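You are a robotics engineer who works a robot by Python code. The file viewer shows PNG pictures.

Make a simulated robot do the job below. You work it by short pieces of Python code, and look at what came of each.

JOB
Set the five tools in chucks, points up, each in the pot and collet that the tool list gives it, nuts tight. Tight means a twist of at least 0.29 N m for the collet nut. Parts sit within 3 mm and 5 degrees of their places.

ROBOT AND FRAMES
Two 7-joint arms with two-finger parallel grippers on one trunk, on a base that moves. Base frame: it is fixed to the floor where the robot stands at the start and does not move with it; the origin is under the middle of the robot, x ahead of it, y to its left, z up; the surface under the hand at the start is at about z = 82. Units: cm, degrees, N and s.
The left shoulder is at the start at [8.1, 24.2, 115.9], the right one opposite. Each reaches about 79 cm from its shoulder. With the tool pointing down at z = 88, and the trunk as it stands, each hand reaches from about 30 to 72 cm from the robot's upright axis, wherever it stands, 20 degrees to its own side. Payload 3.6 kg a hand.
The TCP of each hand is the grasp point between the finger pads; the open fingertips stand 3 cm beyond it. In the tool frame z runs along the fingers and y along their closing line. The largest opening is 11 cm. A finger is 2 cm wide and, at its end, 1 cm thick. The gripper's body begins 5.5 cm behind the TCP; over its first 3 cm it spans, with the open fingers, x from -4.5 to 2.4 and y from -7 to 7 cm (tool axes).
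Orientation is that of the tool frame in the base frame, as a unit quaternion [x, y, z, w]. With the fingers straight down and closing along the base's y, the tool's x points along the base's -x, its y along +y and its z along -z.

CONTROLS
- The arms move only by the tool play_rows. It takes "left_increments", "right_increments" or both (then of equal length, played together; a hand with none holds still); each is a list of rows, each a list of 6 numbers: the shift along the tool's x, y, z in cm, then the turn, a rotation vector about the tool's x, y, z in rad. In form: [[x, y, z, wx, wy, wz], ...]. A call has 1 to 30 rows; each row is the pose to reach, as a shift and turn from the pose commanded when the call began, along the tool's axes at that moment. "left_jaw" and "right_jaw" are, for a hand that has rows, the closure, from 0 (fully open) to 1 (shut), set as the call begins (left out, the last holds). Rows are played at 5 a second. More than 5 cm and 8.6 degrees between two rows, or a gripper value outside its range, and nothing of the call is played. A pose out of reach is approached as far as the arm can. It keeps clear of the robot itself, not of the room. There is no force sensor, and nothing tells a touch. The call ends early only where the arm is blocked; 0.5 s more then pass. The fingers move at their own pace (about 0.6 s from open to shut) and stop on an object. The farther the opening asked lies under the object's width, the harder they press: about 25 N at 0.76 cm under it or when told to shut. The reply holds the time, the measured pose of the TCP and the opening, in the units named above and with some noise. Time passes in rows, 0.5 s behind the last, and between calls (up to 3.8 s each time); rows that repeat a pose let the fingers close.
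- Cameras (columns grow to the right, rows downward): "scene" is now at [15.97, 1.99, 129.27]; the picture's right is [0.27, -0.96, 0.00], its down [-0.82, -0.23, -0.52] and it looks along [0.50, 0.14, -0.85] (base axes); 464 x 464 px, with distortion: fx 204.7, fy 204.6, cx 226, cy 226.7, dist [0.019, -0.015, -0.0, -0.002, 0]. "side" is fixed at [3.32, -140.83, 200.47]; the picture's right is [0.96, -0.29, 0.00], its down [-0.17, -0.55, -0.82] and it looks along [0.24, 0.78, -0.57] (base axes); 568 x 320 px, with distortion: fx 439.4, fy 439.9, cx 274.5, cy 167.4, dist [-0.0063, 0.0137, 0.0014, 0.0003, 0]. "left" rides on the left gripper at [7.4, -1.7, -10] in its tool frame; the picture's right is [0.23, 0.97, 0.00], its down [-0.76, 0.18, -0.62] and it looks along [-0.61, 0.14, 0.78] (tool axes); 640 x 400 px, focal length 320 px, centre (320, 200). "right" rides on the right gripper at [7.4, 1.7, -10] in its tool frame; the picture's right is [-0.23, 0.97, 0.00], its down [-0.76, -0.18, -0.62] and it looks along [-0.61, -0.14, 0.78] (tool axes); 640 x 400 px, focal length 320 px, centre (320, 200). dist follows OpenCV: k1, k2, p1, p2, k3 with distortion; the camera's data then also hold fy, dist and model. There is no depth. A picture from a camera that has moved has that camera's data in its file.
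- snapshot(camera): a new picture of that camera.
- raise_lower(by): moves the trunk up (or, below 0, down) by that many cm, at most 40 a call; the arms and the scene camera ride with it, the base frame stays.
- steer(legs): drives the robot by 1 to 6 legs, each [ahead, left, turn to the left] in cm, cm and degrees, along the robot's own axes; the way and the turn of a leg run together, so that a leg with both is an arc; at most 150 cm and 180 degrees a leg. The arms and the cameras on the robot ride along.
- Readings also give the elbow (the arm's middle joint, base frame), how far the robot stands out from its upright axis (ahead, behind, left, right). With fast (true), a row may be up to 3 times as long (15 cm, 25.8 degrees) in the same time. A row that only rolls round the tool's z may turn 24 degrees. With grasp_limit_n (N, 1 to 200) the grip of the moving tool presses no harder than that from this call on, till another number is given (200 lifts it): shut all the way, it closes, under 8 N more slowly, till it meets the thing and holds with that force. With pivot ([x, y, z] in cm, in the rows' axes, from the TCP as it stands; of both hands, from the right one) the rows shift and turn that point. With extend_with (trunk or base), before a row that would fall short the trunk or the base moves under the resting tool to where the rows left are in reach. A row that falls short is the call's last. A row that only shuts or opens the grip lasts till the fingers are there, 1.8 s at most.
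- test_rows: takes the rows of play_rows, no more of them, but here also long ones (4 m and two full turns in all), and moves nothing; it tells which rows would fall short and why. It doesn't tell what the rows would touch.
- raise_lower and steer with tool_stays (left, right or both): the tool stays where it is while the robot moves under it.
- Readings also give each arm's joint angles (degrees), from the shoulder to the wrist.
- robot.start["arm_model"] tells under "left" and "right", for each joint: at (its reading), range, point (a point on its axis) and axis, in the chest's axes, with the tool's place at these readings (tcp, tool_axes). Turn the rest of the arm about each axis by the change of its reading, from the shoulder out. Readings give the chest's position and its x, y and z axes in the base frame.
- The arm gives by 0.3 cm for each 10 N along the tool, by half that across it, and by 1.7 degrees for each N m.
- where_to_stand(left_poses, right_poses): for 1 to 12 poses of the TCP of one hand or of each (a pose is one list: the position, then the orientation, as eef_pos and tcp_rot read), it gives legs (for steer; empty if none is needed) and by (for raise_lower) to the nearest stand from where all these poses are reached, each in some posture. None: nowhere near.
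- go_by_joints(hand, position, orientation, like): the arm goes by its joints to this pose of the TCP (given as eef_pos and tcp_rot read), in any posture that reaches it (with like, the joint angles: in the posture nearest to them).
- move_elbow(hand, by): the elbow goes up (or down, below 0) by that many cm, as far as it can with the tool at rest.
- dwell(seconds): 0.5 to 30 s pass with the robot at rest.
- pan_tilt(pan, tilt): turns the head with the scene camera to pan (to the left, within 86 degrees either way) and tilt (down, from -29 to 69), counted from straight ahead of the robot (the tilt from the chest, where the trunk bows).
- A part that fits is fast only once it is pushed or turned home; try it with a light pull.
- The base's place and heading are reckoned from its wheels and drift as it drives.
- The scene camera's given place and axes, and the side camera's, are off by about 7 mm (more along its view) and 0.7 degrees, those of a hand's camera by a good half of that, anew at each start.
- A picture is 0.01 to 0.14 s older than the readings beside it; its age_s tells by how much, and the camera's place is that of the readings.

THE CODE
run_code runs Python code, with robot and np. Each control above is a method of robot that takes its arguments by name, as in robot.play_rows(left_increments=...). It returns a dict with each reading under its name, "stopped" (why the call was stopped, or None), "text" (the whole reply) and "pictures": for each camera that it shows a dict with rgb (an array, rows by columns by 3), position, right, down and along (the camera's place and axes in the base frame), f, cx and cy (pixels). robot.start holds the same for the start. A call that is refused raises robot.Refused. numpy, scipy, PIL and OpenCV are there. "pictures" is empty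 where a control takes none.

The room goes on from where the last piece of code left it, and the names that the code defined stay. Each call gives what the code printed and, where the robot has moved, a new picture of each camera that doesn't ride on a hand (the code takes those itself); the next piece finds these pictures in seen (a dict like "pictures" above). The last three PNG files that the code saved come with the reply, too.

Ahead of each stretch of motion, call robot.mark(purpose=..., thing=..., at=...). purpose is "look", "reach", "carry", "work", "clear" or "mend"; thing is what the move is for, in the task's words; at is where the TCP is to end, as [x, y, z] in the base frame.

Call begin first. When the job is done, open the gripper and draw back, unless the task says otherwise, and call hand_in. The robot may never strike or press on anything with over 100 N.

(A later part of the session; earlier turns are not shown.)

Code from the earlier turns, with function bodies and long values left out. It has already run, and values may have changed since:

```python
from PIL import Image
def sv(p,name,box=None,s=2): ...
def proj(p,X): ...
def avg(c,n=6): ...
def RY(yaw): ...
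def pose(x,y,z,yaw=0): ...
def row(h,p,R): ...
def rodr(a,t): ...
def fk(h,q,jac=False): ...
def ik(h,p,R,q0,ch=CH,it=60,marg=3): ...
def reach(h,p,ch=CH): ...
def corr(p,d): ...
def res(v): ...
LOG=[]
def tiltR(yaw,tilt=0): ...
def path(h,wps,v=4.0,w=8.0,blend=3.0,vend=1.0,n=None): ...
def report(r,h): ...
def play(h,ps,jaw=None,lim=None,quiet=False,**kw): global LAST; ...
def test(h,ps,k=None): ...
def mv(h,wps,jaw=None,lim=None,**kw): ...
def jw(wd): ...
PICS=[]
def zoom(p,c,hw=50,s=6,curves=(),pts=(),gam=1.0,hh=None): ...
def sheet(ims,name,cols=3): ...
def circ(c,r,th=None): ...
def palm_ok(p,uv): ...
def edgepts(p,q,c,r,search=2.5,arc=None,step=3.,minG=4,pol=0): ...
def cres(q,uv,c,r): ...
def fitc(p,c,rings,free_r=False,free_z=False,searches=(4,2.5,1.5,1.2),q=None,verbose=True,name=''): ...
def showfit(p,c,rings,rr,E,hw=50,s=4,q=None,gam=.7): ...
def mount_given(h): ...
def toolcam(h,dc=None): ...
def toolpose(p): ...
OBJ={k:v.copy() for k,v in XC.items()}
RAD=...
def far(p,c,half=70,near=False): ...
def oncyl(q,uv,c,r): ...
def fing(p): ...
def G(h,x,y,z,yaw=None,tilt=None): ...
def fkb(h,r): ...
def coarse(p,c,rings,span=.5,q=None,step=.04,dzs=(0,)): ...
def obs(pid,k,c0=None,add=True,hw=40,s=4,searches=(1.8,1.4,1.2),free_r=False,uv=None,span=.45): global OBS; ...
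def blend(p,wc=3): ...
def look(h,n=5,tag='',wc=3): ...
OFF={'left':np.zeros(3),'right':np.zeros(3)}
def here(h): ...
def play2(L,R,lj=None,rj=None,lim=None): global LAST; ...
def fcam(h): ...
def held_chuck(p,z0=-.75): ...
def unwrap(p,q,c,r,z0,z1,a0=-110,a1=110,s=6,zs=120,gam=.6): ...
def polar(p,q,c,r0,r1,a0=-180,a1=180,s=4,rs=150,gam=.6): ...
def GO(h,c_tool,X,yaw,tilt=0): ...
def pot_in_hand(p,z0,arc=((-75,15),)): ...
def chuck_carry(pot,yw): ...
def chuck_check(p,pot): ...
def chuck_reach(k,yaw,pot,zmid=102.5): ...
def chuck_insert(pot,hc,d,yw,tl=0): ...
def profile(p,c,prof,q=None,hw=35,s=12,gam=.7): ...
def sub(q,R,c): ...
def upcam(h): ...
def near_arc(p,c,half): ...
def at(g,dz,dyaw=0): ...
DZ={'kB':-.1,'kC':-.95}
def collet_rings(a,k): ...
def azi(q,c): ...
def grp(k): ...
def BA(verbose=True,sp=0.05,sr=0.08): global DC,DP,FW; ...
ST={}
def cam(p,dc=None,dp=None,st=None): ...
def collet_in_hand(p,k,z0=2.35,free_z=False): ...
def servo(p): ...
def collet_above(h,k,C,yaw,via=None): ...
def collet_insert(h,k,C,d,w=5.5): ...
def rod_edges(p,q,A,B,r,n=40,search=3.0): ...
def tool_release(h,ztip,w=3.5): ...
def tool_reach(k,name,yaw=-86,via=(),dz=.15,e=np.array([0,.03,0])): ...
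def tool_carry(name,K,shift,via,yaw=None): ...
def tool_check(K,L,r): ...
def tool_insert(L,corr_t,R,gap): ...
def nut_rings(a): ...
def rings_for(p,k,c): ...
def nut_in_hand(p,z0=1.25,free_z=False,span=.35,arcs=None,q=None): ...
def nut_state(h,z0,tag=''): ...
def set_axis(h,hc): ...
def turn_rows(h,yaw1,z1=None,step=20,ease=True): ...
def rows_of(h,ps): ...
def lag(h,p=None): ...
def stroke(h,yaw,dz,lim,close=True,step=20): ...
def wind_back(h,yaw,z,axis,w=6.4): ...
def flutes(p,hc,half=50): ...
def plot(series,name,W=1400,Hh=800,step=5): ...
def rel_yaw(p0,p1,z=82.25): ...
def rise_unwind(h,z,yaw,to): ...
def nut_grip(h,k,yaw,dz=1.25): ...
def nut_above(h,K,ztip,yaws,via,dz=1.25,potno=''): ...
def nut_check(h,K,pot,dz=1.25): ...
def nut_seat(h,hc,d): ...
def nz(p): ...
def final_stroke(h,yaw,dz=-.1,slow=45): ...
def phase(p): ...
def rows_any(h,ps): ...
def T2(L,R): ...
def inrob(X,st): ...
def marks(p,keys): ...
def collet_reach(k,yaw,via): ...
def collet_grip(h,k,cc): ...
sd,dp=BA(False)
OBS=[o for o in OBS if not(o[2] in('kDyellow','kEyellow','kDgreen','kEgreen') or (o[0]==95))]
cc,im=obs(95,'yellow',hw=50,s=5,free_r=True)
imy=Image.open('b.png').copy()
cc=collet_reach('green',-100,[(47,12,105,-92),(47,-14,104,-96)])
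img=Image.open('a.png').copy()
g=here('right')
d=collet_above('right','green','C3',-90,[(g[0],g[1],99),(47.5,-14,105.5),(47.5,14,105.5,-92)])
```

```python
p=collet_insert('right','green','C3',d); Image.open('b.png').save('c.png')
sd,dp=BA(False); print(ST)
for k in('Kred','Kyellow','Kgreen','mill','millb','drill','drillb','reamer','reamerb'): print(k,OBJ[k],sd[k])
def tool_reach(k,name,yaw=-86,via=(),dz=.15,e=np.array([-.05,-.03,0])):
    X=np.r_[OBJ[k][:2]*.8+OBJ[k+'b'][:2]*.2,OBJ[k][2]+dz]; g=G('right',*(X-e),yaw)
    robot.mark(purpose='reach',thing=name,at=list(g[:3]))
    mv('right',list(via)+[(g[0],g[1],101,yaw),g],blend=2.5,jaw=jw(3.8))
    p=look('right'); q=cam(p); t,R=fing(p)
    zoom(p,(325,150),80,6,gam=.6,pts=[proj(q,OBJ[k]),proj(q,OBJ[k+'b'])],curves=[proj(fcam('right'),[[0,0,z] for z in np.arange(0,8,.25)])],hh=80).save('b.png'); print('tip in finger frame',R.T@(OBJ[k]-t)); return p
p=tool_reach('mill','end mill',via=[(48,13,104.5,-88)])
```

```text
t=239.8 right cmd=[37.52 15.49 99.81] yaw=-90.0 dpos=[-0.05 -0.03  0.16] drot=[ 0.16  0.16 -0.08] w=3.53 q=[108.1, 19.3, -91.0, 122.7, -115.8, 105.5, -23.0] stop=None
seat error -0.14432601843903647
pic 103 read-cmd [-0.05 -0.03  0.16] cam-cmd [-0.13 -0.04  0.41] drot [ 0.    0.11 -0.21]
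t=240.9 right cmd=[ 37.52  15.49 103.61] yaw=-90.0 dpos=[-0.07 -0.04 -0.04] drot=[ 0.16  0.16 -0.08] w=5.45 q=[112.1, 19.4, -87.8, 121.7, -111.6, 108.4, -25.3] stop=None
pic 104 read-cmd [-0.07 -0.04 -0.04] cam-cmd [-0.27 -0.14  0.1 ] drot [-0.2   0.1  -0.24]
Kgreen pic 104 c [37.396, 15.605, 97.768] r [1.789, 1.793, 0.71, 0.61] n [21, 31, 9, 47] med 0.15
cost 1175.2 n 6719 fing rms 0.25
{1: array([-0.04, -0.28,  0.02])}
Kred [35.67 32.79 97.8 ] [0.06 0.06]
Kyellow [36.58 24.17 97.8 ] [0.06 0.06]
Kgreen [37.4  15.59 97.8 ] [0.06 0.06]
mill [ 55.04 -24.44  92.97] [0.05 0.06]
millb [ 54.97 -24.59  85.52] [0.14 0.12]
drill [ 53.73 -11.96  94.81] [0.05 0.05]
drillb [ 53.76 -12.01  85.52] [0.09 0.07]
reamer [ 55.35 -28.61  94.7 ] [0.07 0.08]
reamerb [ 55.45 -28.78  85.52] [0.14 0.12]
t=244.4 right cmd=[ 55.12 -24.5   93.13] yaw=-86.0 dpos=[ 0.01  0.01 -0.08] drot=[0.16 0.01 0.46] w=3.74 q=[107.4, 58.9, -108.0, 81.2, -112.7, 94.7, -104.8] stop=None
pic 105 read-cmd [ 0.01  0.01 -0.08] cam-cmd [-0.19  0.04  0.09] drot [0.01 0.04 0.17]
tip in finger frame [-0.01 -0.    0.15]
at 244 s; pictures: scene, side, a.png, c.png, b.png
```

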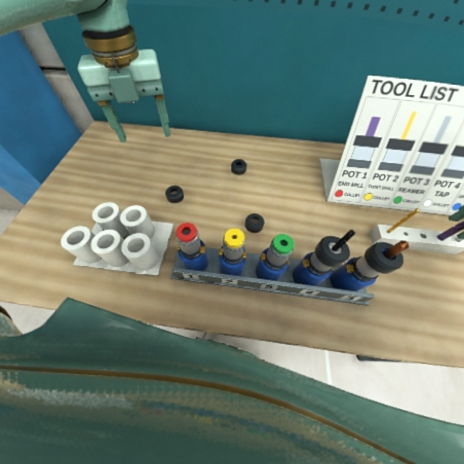

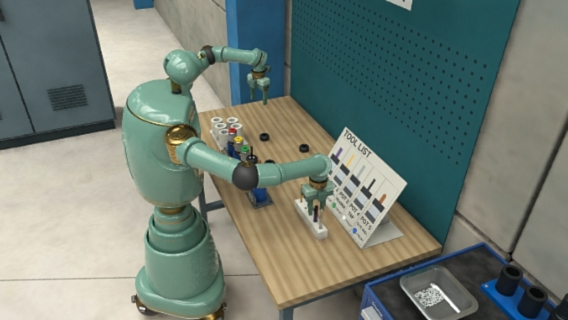

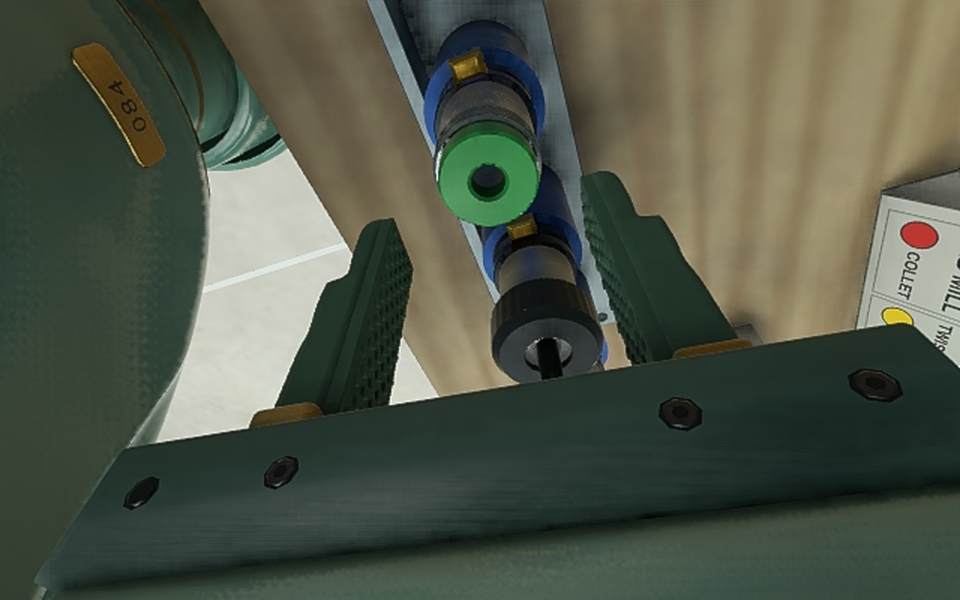

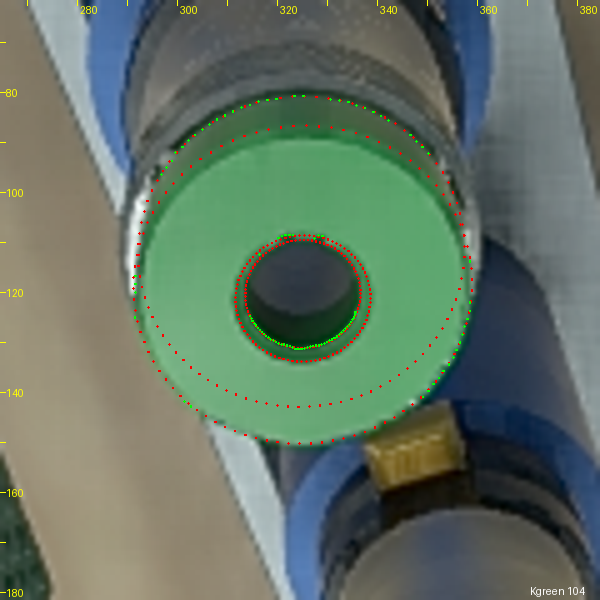

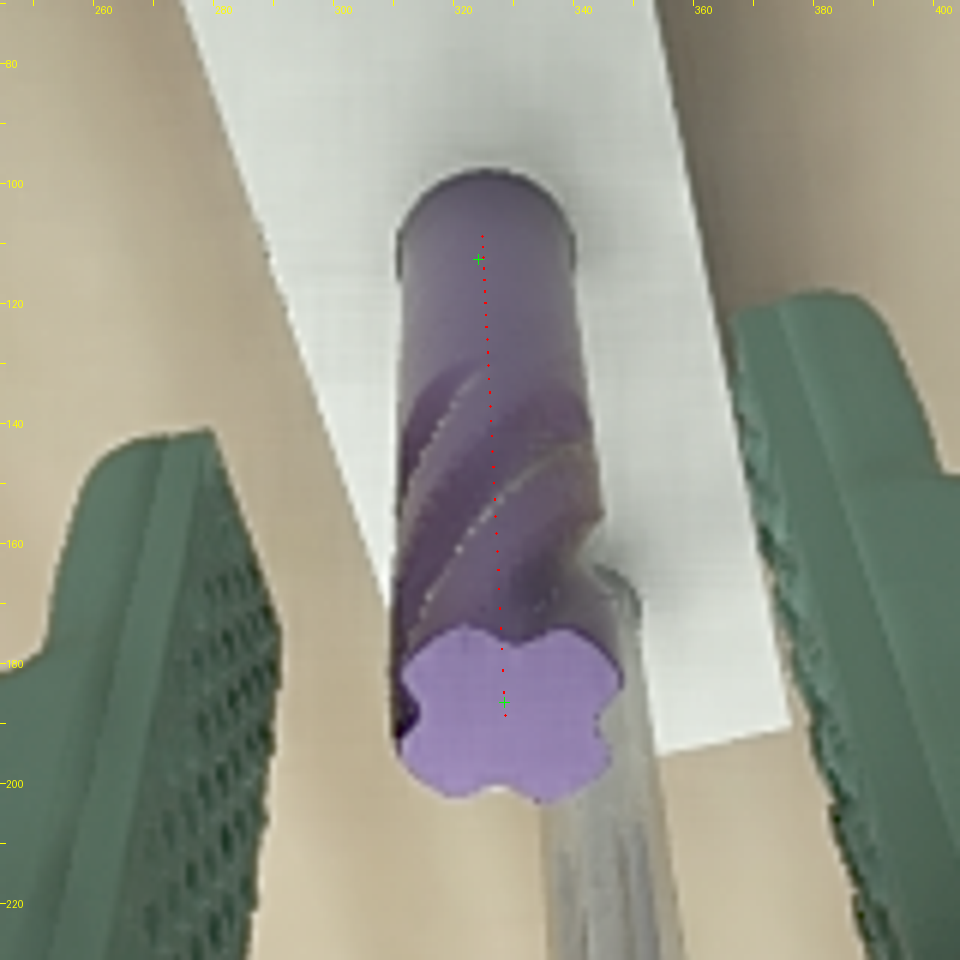

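```python
L=tool_carry('end mill to pot 1','Kred',[.01,0],[(48.5,-14,110.5),(46,18,110.5)])
cf,R=tool_check('Kred',L,.78)
```

```text
t=245.8 right cmd=[ 55.13 -24.5   93.13] yaw=-86.0 dpos=[-0.07  0.02 -0.01] drot=[0.16 0.01 0.46] w=1.57 q=[107.5, 59.0, -108.1, 81.1, -112.7, 94.8, -104.9] stop=None
t=250.6 right cmd=[ 35.71  32.73 109.29] yaw=-86.0 dpos=[-0.32 -0.03  0.05] drot=[0.16 0.17 0.46] w=1.57 q=[120.2, -12.7, -83.1, 90.1, -107.0, 112.3, -29.7] stop=None
pic 106 read-cmd [-0.32 -0.03  0.05] cam-cmd [-0.31 -0.16  0.15] drot [-0.06  0.07  0.27]
Kred pic 106 c [35.752, 32.727, 97.797] r [1.786, 1.792, 0.929, 0.804] n [33, 37, 16, 2] med 0.18
[[-0.32  0.18  0.78 -0.12 -0.62 -0.51 -0.61 -1.81]
 [30.08 30.83 31.   27.   25.82 25.07 24.74 26.64]]
collet in finger frame [-0.03  0.22 11.52] L 10.633127074753148
at 251 s; pictures: scene, side, b.png
```

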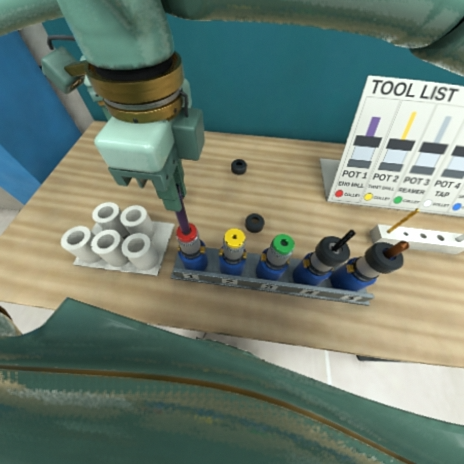

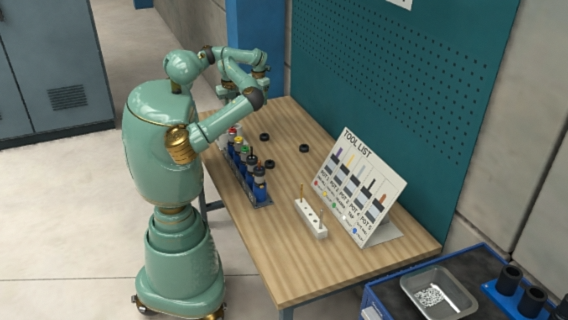

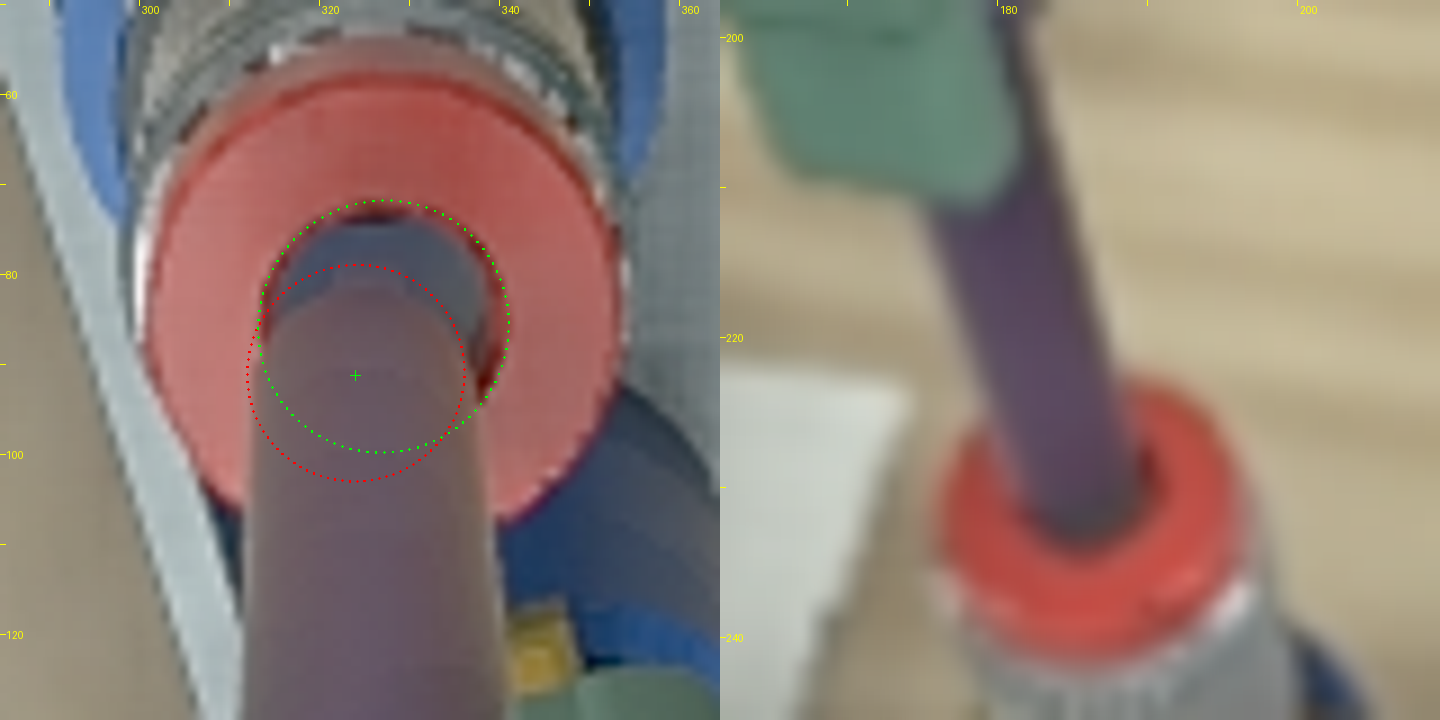

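```python
p=tool_insert(L,[.13,.21],R,.9)
```

```text
t=252.0 right cmd=[ 35.91  32.87 107.59] yaw=-86.0 dpos=[-0.27  0.04 -0.08] drot=[-0.01  0.16  0.37] w=1.57 q=[118.2, -13.0, -84.7, 90.6, -107.9, 110.6, -28.7] stop=None
pic 108 read-cmd [-0.27  0.04 -0.08] cam-cmd [-0.4  -0.29  0.16] drot [-0.04  0.25  0.23]
t=253.6 right cmd=[ 35.91  32.87 102.61] yaw=-86.0 dpos=[-0.39 -0.1   0.22] drot=[-0.01  0.16  0.37] w=1.57 q=[113.0, -13.1, -88.9, 93.1, -110.7, 105.8, -24.7] stop=None
pic 109 read-cmd [-0.39 -0.1   0.22] cam-cmd [-0.48 -0.15  0.25] drot [-0.11  0.23  0.25]
bottom z 92.20182582124377
at 254 s; pictures: scene, side, a.png, b.png
```

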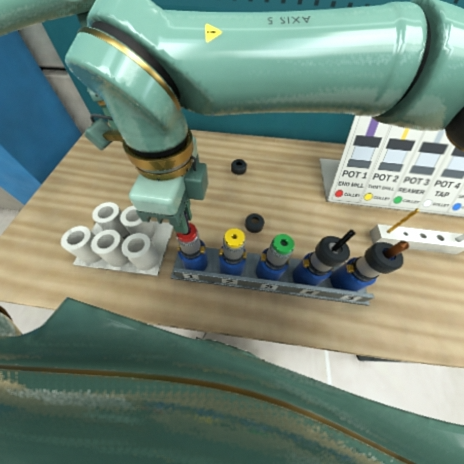

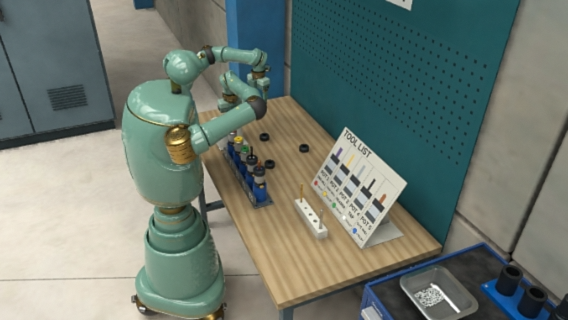

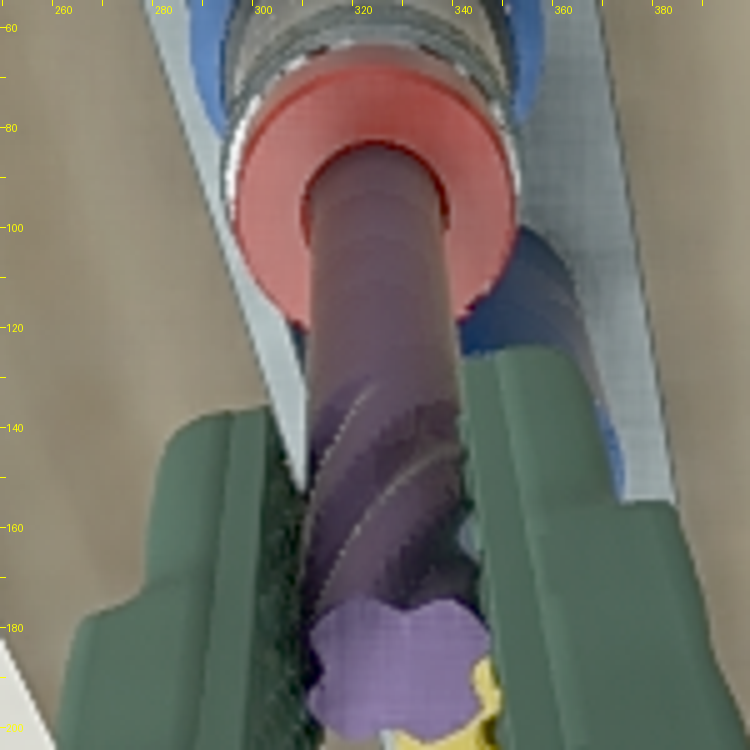

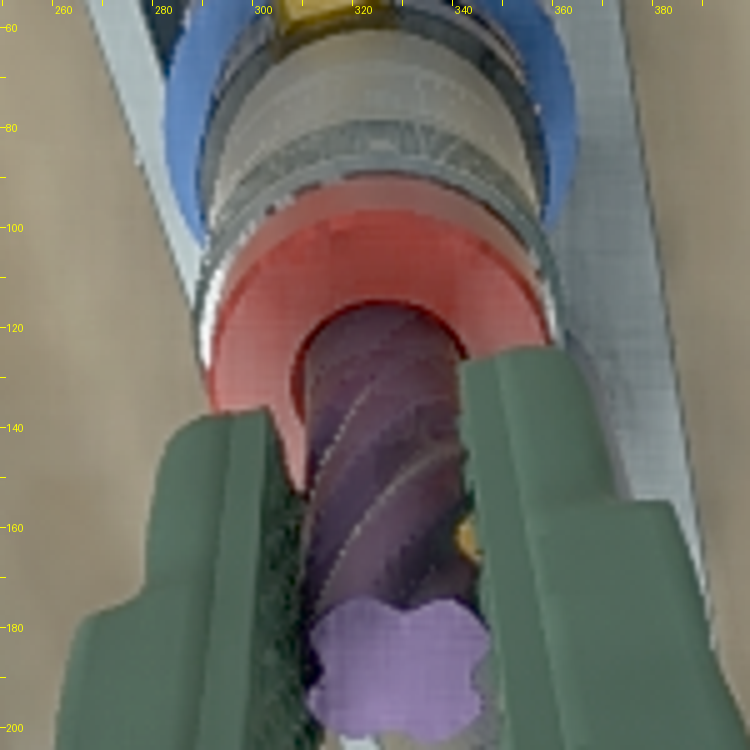

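```python
p=tool_release('right',102.7); zoom(p,(325,120),70,5,gam=.6).save('a.png')
p=tool_reach('drill','twist drill',via=[(47,16,107.5)],e=np.array([-.04,.02,0]))
```

```text
t=254.9 right cmd=[ 35.91  32.87 107.2 ] yaw=-86.0 dpos=[-0.34 -0.11  0.22] drot=[-0.01  0.16  0.37] w=3.57 q=[116.6, -13.0, -84.8, 90.9, -109.3, 110.8, -28.5] stop=None
pic 110 read-cmd [-0.34 -0.11  0.22] cam-cmd [-0.41 -0.17  0.2 ] drot [-0.05  0.27  0.23]
t=258.3 right cmd=[ 53.82 -12.05  94.97] yaw=-86.0 dpos=[-0.24 -0.04 -0.02] drot=[-0.01  0.16  0.37] w=3.77 q=[108.1, 52.0, -105.5, 96.2, -115.1, 97.0, -83.7] stop=None
pic 111 read-cmd [-0.24 -0.04 -0.02] cam-cmd [-0.38 -0.22  0.09] drot [-0.09  0.31  0.35]
tip in finger frame [0.08 0.08 0.17]
at 258 s; pictures: scene, side, a.png, b.png
```

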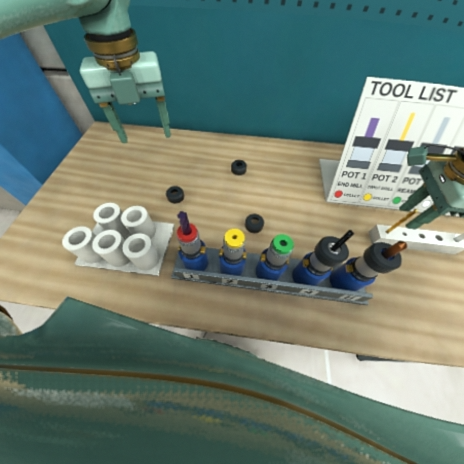

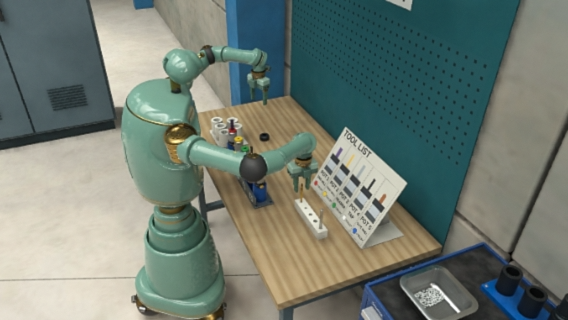

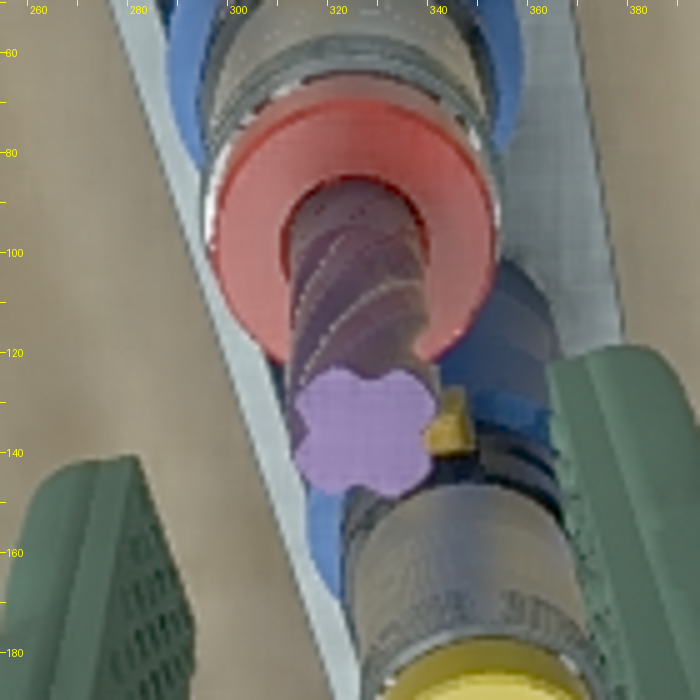

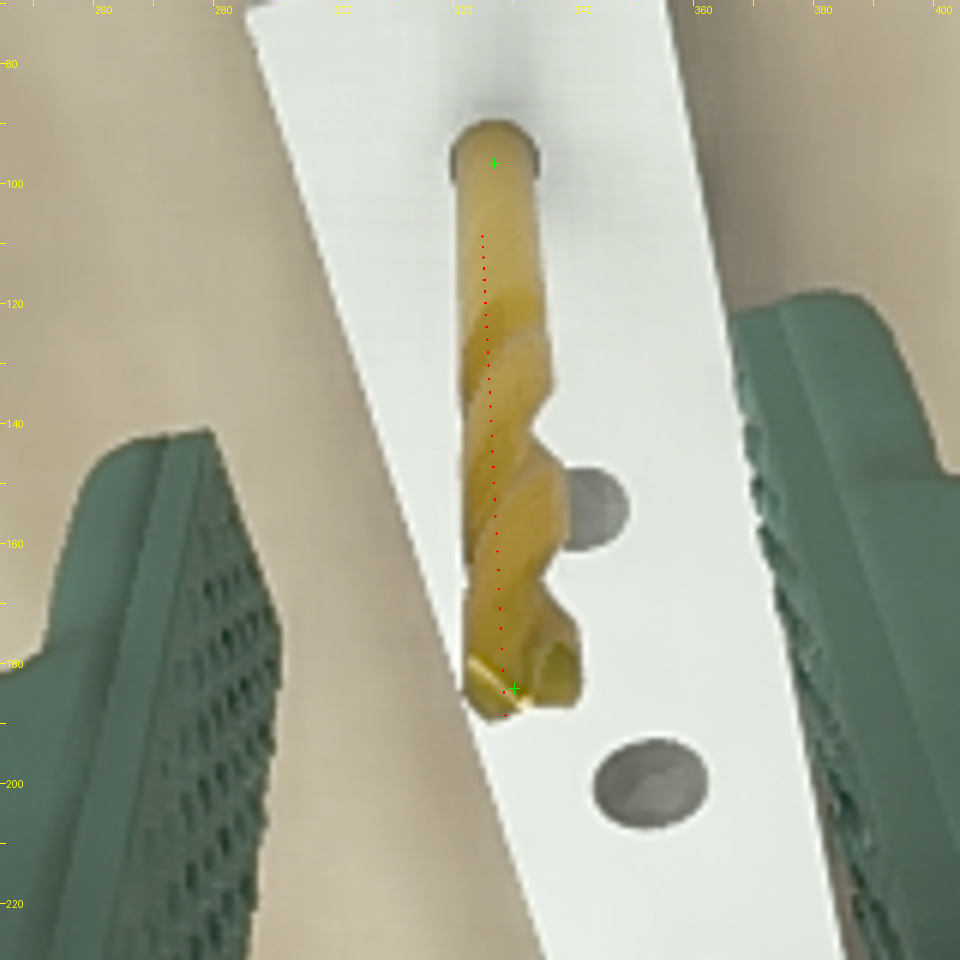

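```python
OFF['right']=np.array([-.12,-.04,0])
L=tool_carry('twist drill to pot 2','Kyellow',[.14,.02],[(48.5,-3,112.3),(46,16,112.3)])
cf,R=tool_check('Kyellow',L,.39)
```

```text
t=258.8 right cmd=[ 53.96 -12.03  94.97] yaw=-86.0 dpos=[-0.14 -0.09  0.03] drot=[-0.09  0.24  0.37] w=0.67 q=[108.2, 51.6, -105.5, 95.6, -115.0, 97.1, -84.0] stop=None
t=262.3 right cmd=[ 36.74  24.15 111.12] yaw=-86.0 dpos=[-0.21  0.02  0.03] drot=[-0.09  0.24  0.37] w=0.67 q=[121.2, 3.1, -82.7, 104.4, -103.9, 113.0, -31.2] stop=None
pic 112 read-cmd [-0.21  0.02  0.03] cam-cmd [-0.47 -0.07  0.17] drot [-0.03  0.25  0.33]
Kyellow pic 112 c [36.583, 24.179, 97.797] r [1.786, 1.792, 0.447, 0.423] n [29, 29, 30, 0] med 0.16
[[ 0.2  -0.7   0.3   0.2   0.3   0.4   0.3   0.2 ]
 [14.16 15.28 13.01 12.95 12.5  12.06 12.04 12.01]]
collet in finger frame [-0.02  0.08 13.36] L 12.465433445108886
at 262 s; pictures: scene, side, b.png
```

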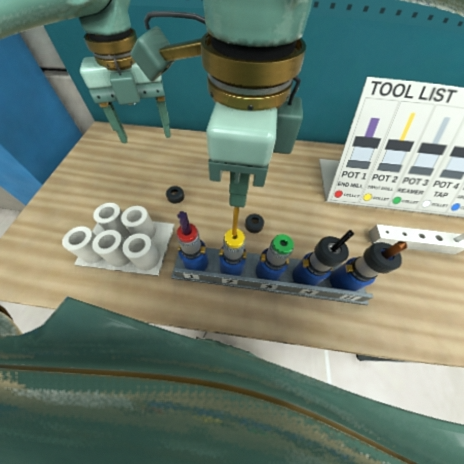

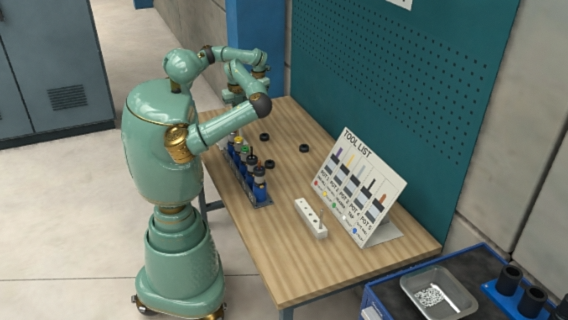

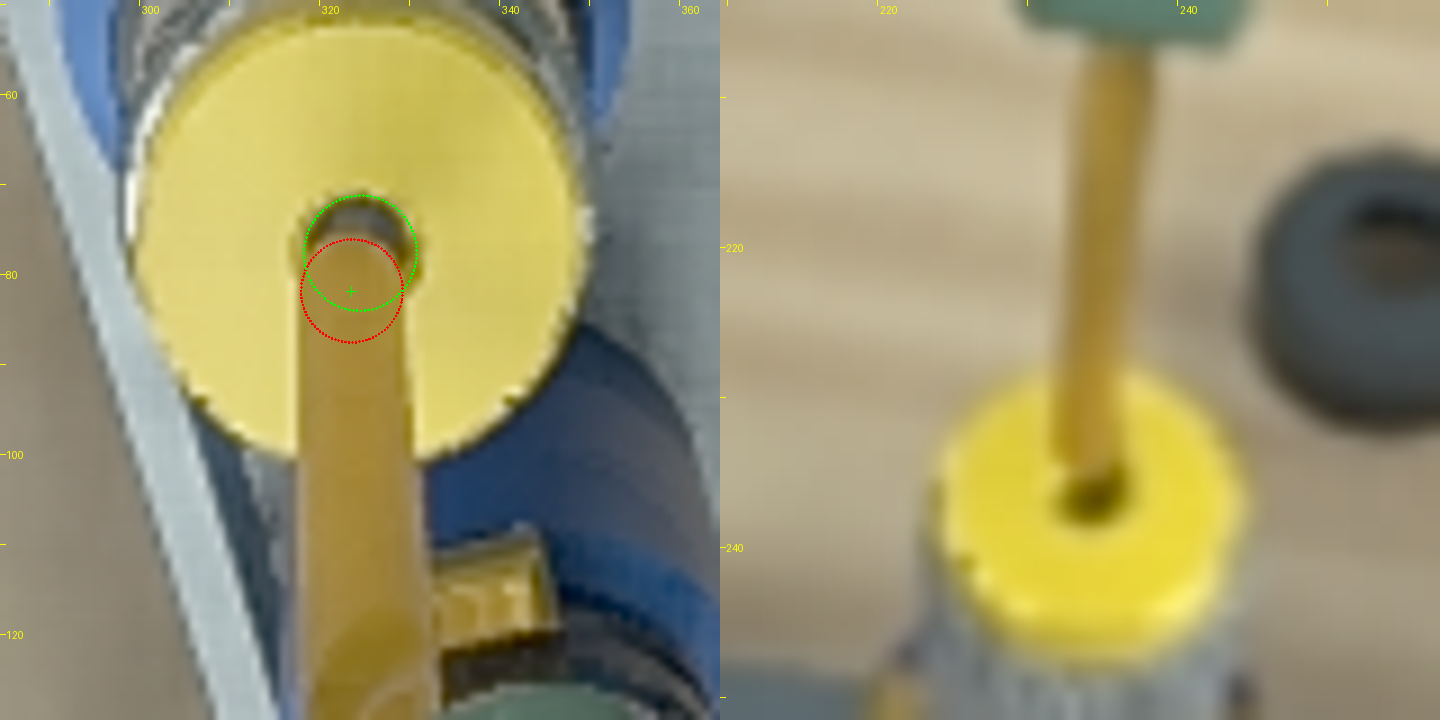

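```python
p=tool_insert(L,[-.07,.09],R,.9)
```

```text
t=263.6 right cmd=[ 36.83  24.09 109.42] yaw=-86.0 dpos=[-0.23 -0.14  0.15] drot=[-0.09  0.24  0.37] w=0.67 q=[119.4, 3.3, -84.0, 105.7, -105.1, 111.3, -29.9] stop=None
pic 114 read-cmd [-0.23 -0.14  0.15] cam-cmd [-0.36 -0.14  0.15] drot [-0.12  0.36  0.3 ]
t=265.3 right cmd=[ 36.83  24.09 104.45] yaw=-86.0 dpos=[-0.22 -0.16  0.3 ] drot=[-0.09  0.24  0.37] w=0.67 q=[114.3, 3.1, -88.0, 108.7, -108.9, 106.6, -25.7] stop=None
pic 115 read-cmd [-0.22 -0.16  0.3 ] cam-cmd [-0.36 -0.27  0.47] drot [-0.09  0.33  0.3 ]
bottom z 92.35992306253368
at 265 s; pictures: scene, side, a.png, b.png
```

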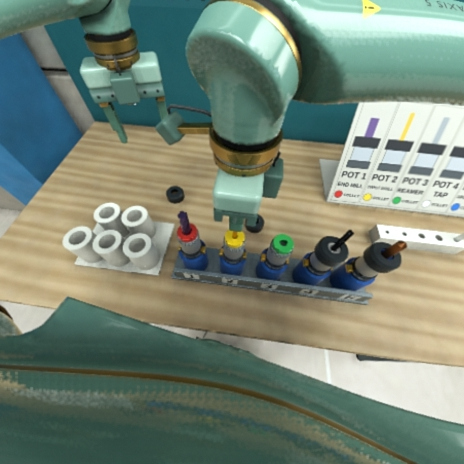

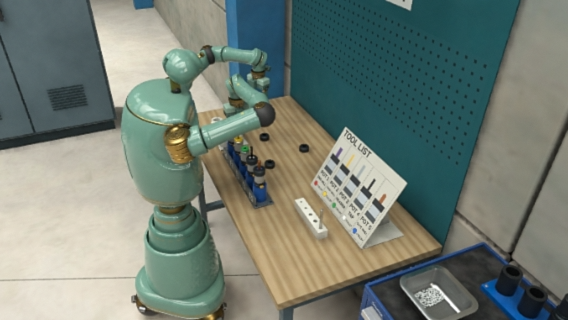

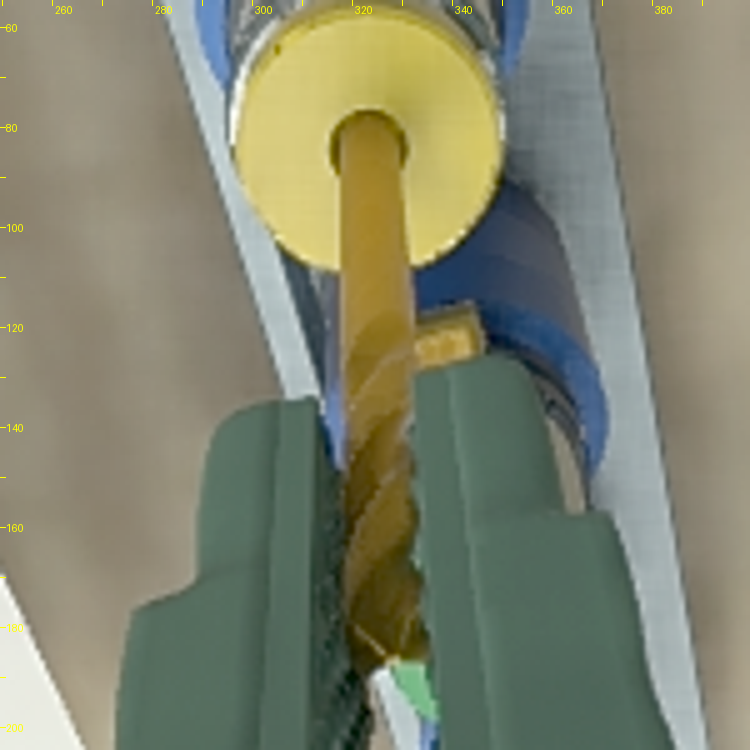

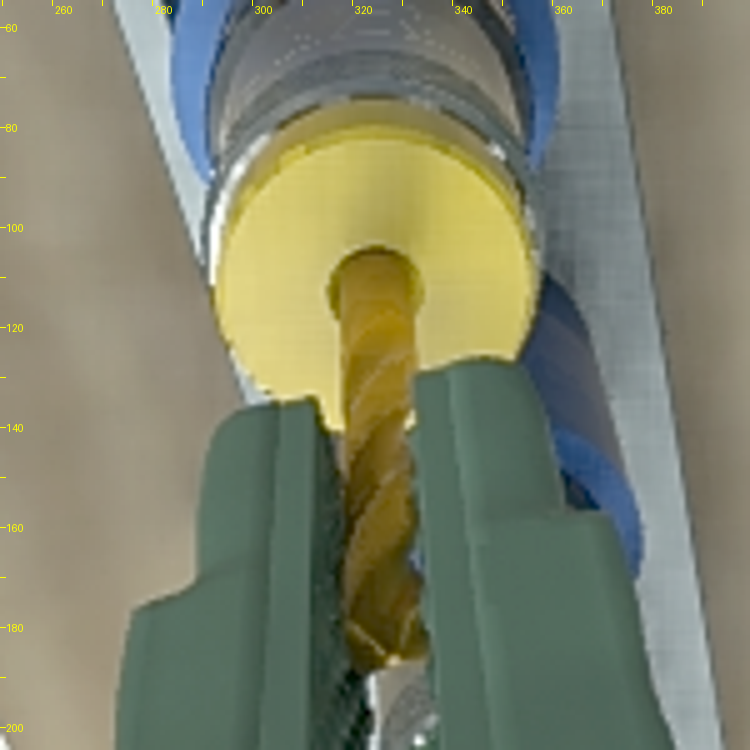

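```python
import inspect
p=tool_release('right',104.6)
sv(p,'a.png') if False else None
from PIL import Image
zoom(p,(325,130),110,4,gam=.6).save('a.png')
p=tool_reach('reamer','reamer',via=[(47,16,109.5)],e=np.zeros(3))
```

```text
t=266.5 right cmd=[ 36.83  24.09 109.1 ] yaw=-86.0 dpos=[-0.1  -0.14  0.12] drot=[-0.08  0.08  0.3 ] w=3.51 q=[119.0, 3.4, -84.1, 106.1, -105.5, 111.1, -29.3] stop=None
pic 116 read-cmd [-0.1  -0.14  0.12] cam-cmd [-0.24 -0.25  0.11] drot [-0.05  0.16  0.09]
t=270.5 right cmd=[ 55.53 -28.66  94.86] yaw=-86.0 dpos=[-0.05  0.02 -0.06] drot=[-0.09  0.24  0.3 ] w=3.79 q=[109.8, 58.9, -110.0, 72.9, -111.1, 97.1, -114.2] stop=None
pic 117 read-cmd [-0.05  0.02 -0.06] cam-cmd [-0.15 -0.21  0.15] drot [-0.05  0.38  0.03]
tip in finger frame [ 0.04 -0.1   0.17]
at 271 s; pictures: scene, side, a.png, b.png
```

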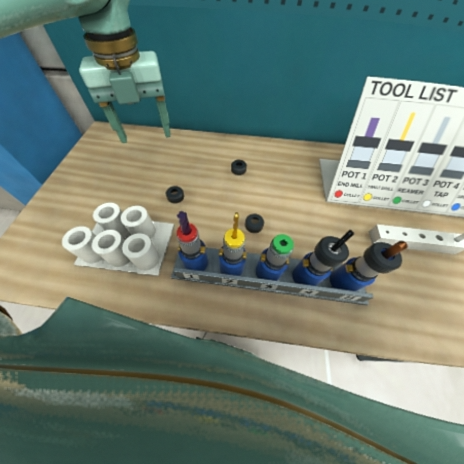

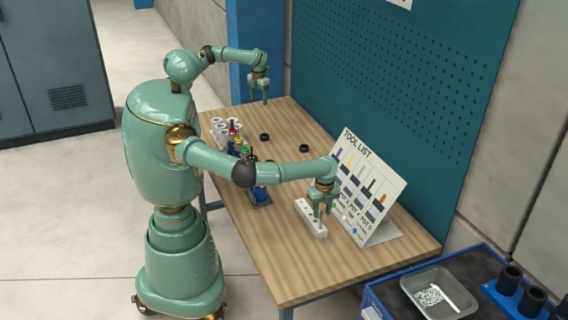

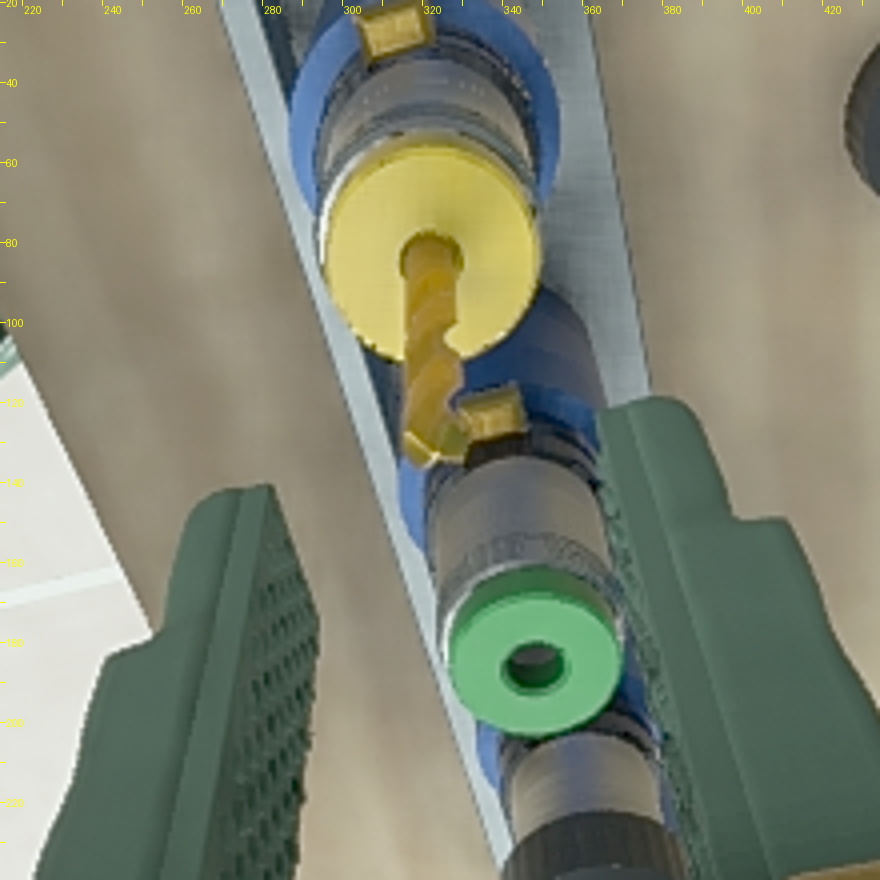

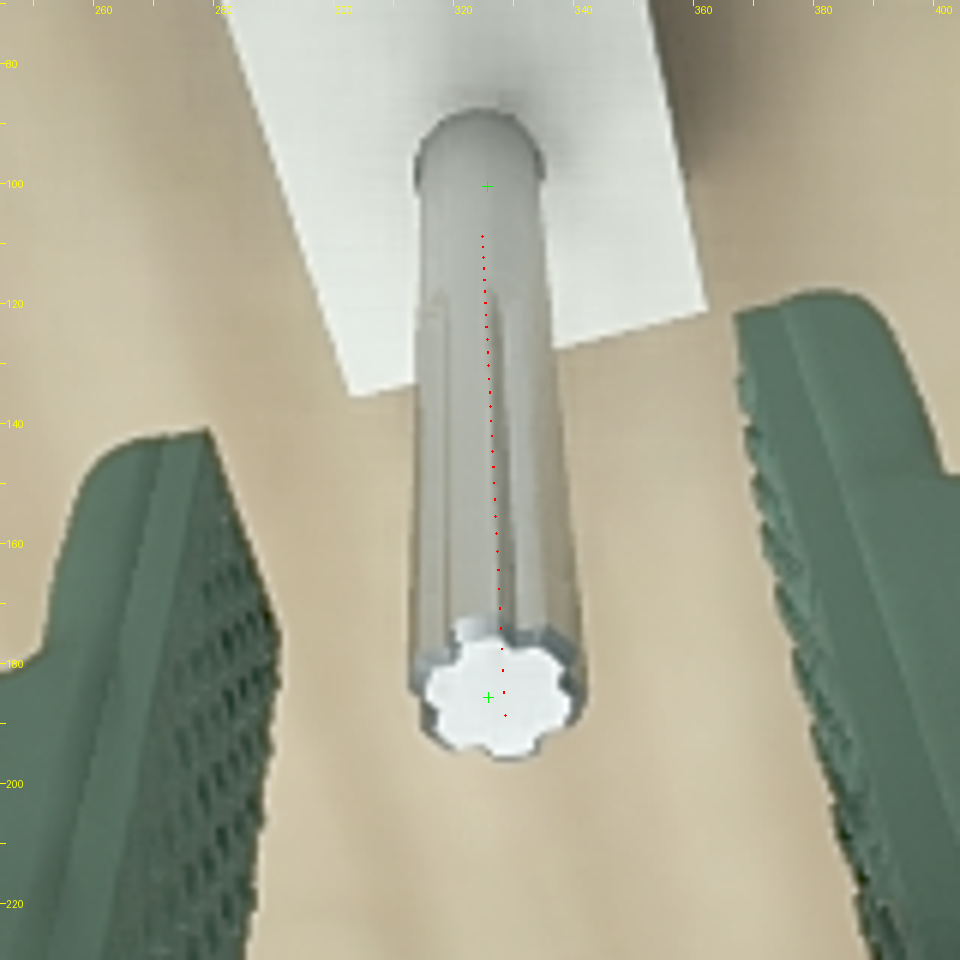

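```python
L=tool_carry('reamer to pot 3','Kgreen',[-.04,0],[(48.5,-14,112.3),(47.5,14,112.3)])
cf,R=tool_check('Kgreen',L,.59)
```

```text
t=271.3 right cmd=[ 55.49 -28.66  94.86] yaw=-86.0 dpos=[0.08 0.04 0.07] drot=[-0.08  0.08  0.3 ] w=1.15 q=[109.8, 59.0, -110.0, 73.3, -111.2, 96.9, -113.9] stop=None
t=275.3 right cmd=[ 37.56  15.58 111.02] yaw=-86.0 dpos=[-0.12 -0.09 -0.02] drot=[-0.08  0.08  0.3 ] w=1.13 q=[120.2, 19.3, -82.3, 116.5, -104.3, 115.1, -36.0] stop=None
pic 118 read-cmd [-0.12 -0.09 -0.02] cam-cmd [-0.29 -0.42  0.11] drot [-0.    0.37  0.06]
Kgreen pic 118 c [37.388, 15.636, 97.797] r [1.786, 1.792, 0.723, 0.606] n [22, 32, 22, 9] med 0.23
[[-0.31 -0.11 -0.21 -0.41 -0.41 -0.51 -0.31 -0.31]
 [20.8  19.97 21.76 18.56 18.19 18.02 17.27 16.94]]
collet in finger frame [ 0.1   0.04 13.23] L 12.35711891524386
at 275 s; pictures: scene, side, b.png
```

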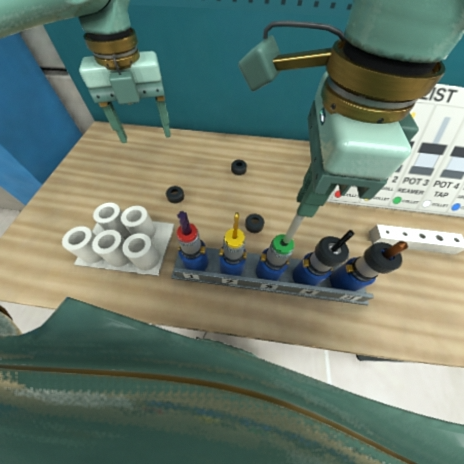

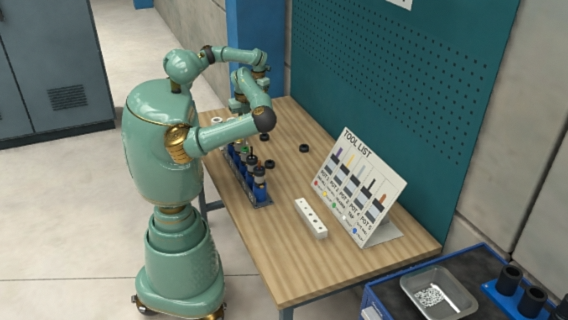

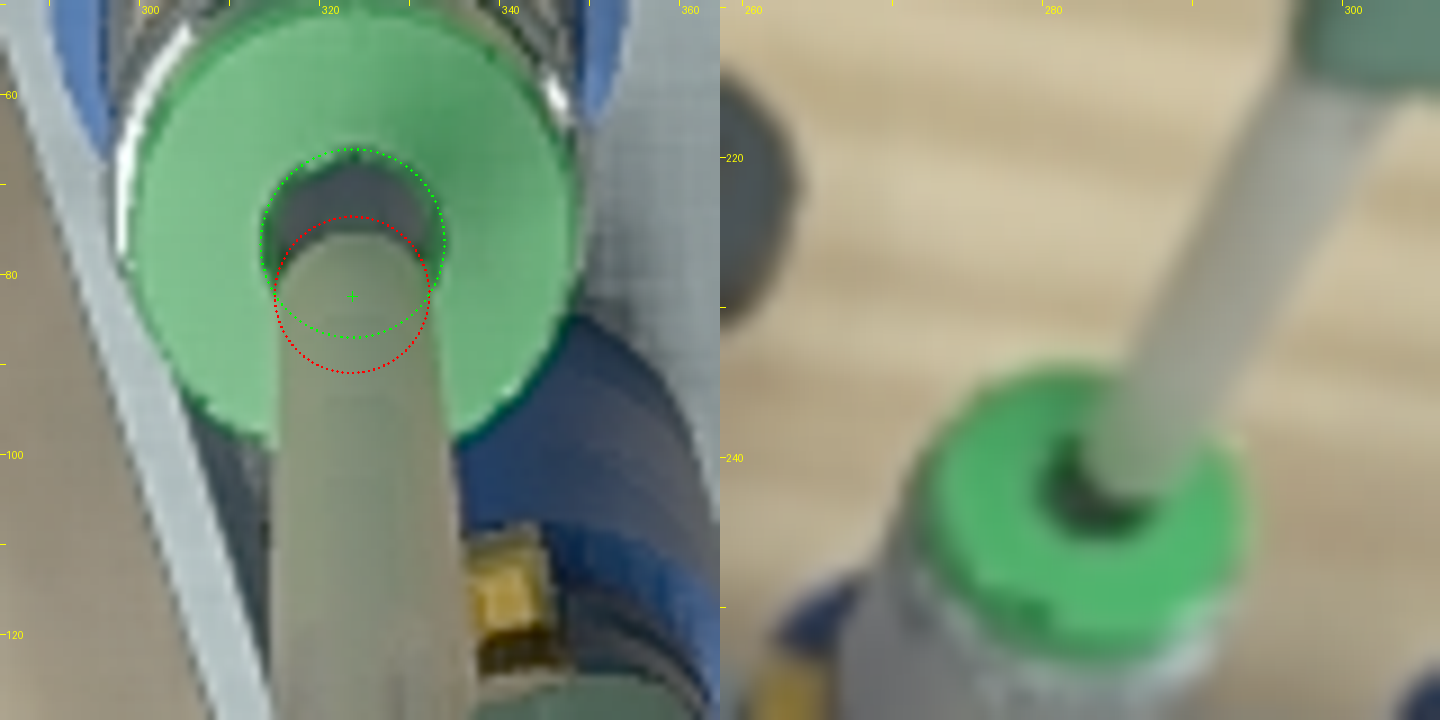

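```python
ps=PICS[-1]; p=PICS[-2]; print(ps['id'],p['id'])
cs,im=obs(ps['id'],'Kgreen',hw=16,s=15,span=.4)
t,R=fing(p); cc=t+R@cf
q=cam(ps)
b0=t+R@np.array([0,0,L])+(cs-cc); top=t+R@np.array([0,0,3])+(cs-cc)
zoom(ps,proj(q,cs)-[0,6],18,25,gam=.7,curves=[proj(q,circ(b0,.59)),(proj(q,circ(cs,1.79)),(0,0,255)),(proj(q,circ(cs,.72)),(0,0,255)),proj(q,circ(b0*.7+top*.3,.59))]).save('a.png')
for h,c,r in LOG[-22:]: print(h,np.round(c,2))
```

```text
119 118
Kgreen pic 119 c [37.397, 15.498, 97.797] r [1.786, 1.792, 0.723, 0.606] n [37, 33, 30, 6] med 0.24
right [ 36.66  24.15 103.64 -90.     0.  ]
right [  40.14  -32.54   92.5  -100.      0.  ]
right [  40.31  -32.66   88.53 -100.      0.  ]
right [  40.22  -32.65   88.53 -100.      0.  ]
right [ 37.45  15.53 104.07 -90.     0.  ]
right [ 37.52  15.49  99.81 -90.     0.  ]
right [ 37.52  15.49 103.61 -90.     0.  ]
right [ 55.12 -24.5   93.13 -86.     0.  ]
right [ 55.13 -24.5   93.13 -86.     0.  ]
right [ 35.71  32.73 109.29 -86.     0.  ]
right [ 35.91  32.87 107.59 -86.     0.  ]
right [ 35.91  32.87 102.61 -86.     0.  ]
right [ 35.91  32.87 107.2  -86.     0.  ]
right [ 53.82 -12.05  94.97 -86.     0.  ]
right [ 53.96 -12.03  94.97 -86.     0.  ]
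right [ 36.74  24.15 111.12 -86.     0.  ]
right [ 36.83  24.09 109.42 -86.     0.  ]
right [ 36.83  24.09 104.45 -86.     0.  ]
right [ 36.83  24.09 109.1  -86.     0.  ]
right [ 55.53 -28.66  94.86 -86.     0.  ]
right [ 55.49 -28.66  94.86 -86.     0.  ]
right [ 37.56  15.58 111.02 -86.     0.  ]
at 275 s; pictures: a.png
```

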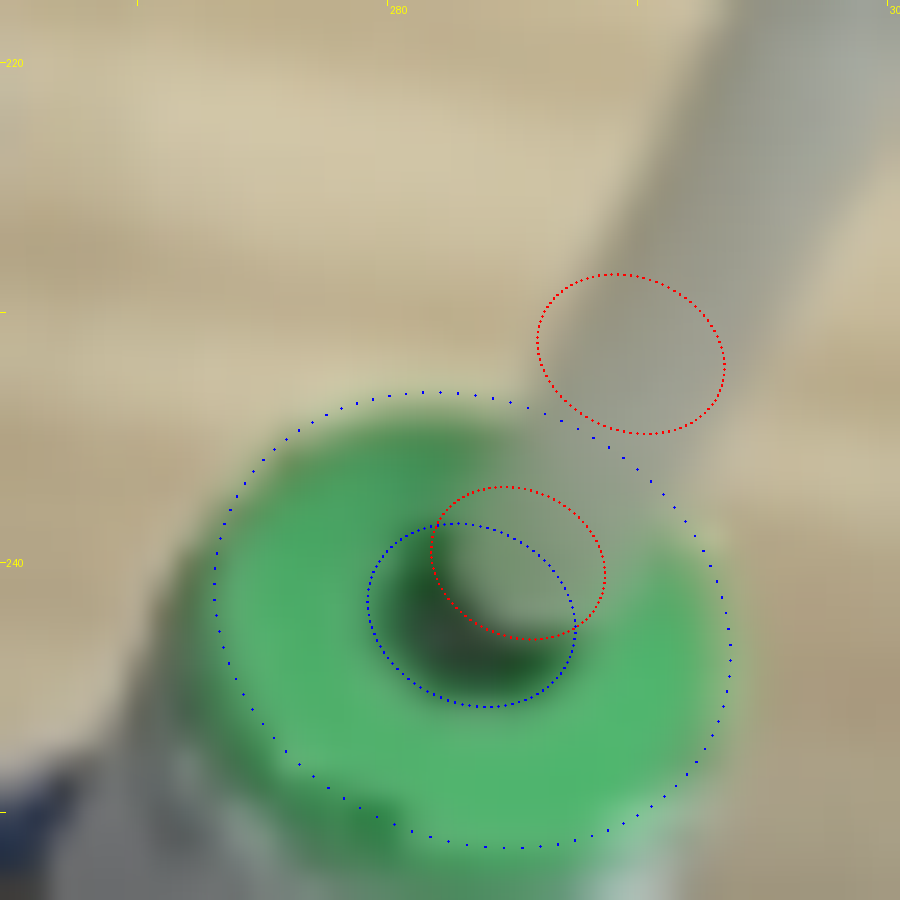

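```python
p=tool_insert(L,[.20,.06],R,.9)
```

```text
t=276.7 right cmd=[ 37.61  15.78 109.32] yaw=-86.0 dpos=[-0.15 -0.11  0.05] drot=[-0.09  0.24  0.3 ] w=1.13 q=[118.2, 18.9, -83.5, 117.5, -105.7, 113.3, -34.3] stop=None
pic 120 read-cmd [-0.15 -0.11  0.05] cam-cmd [-0.28 -0.32  0.13] drot [-0.1   0.26  0.12]
t=278.4 right cmd=[ 37.61  15.78 104.34] yaw=-86.0 dpos=[-0.06 -0.08  0.37] drot=[-0.34  0.31  0.13] w=1.13 q=[113.2, 18.7, -87.5, 120.3, -110.2, 109.0, -30.3] stop=None
pic 121 read-cmd [-0.06 -0.08  0.37] cam-cmd [-0.27 -0.23  0.4 ] drot [-0.26  0.28  0.  ]
bottom z 92.3581279989958
at 278 s; pictures: scene, side, a.png, b.png
```

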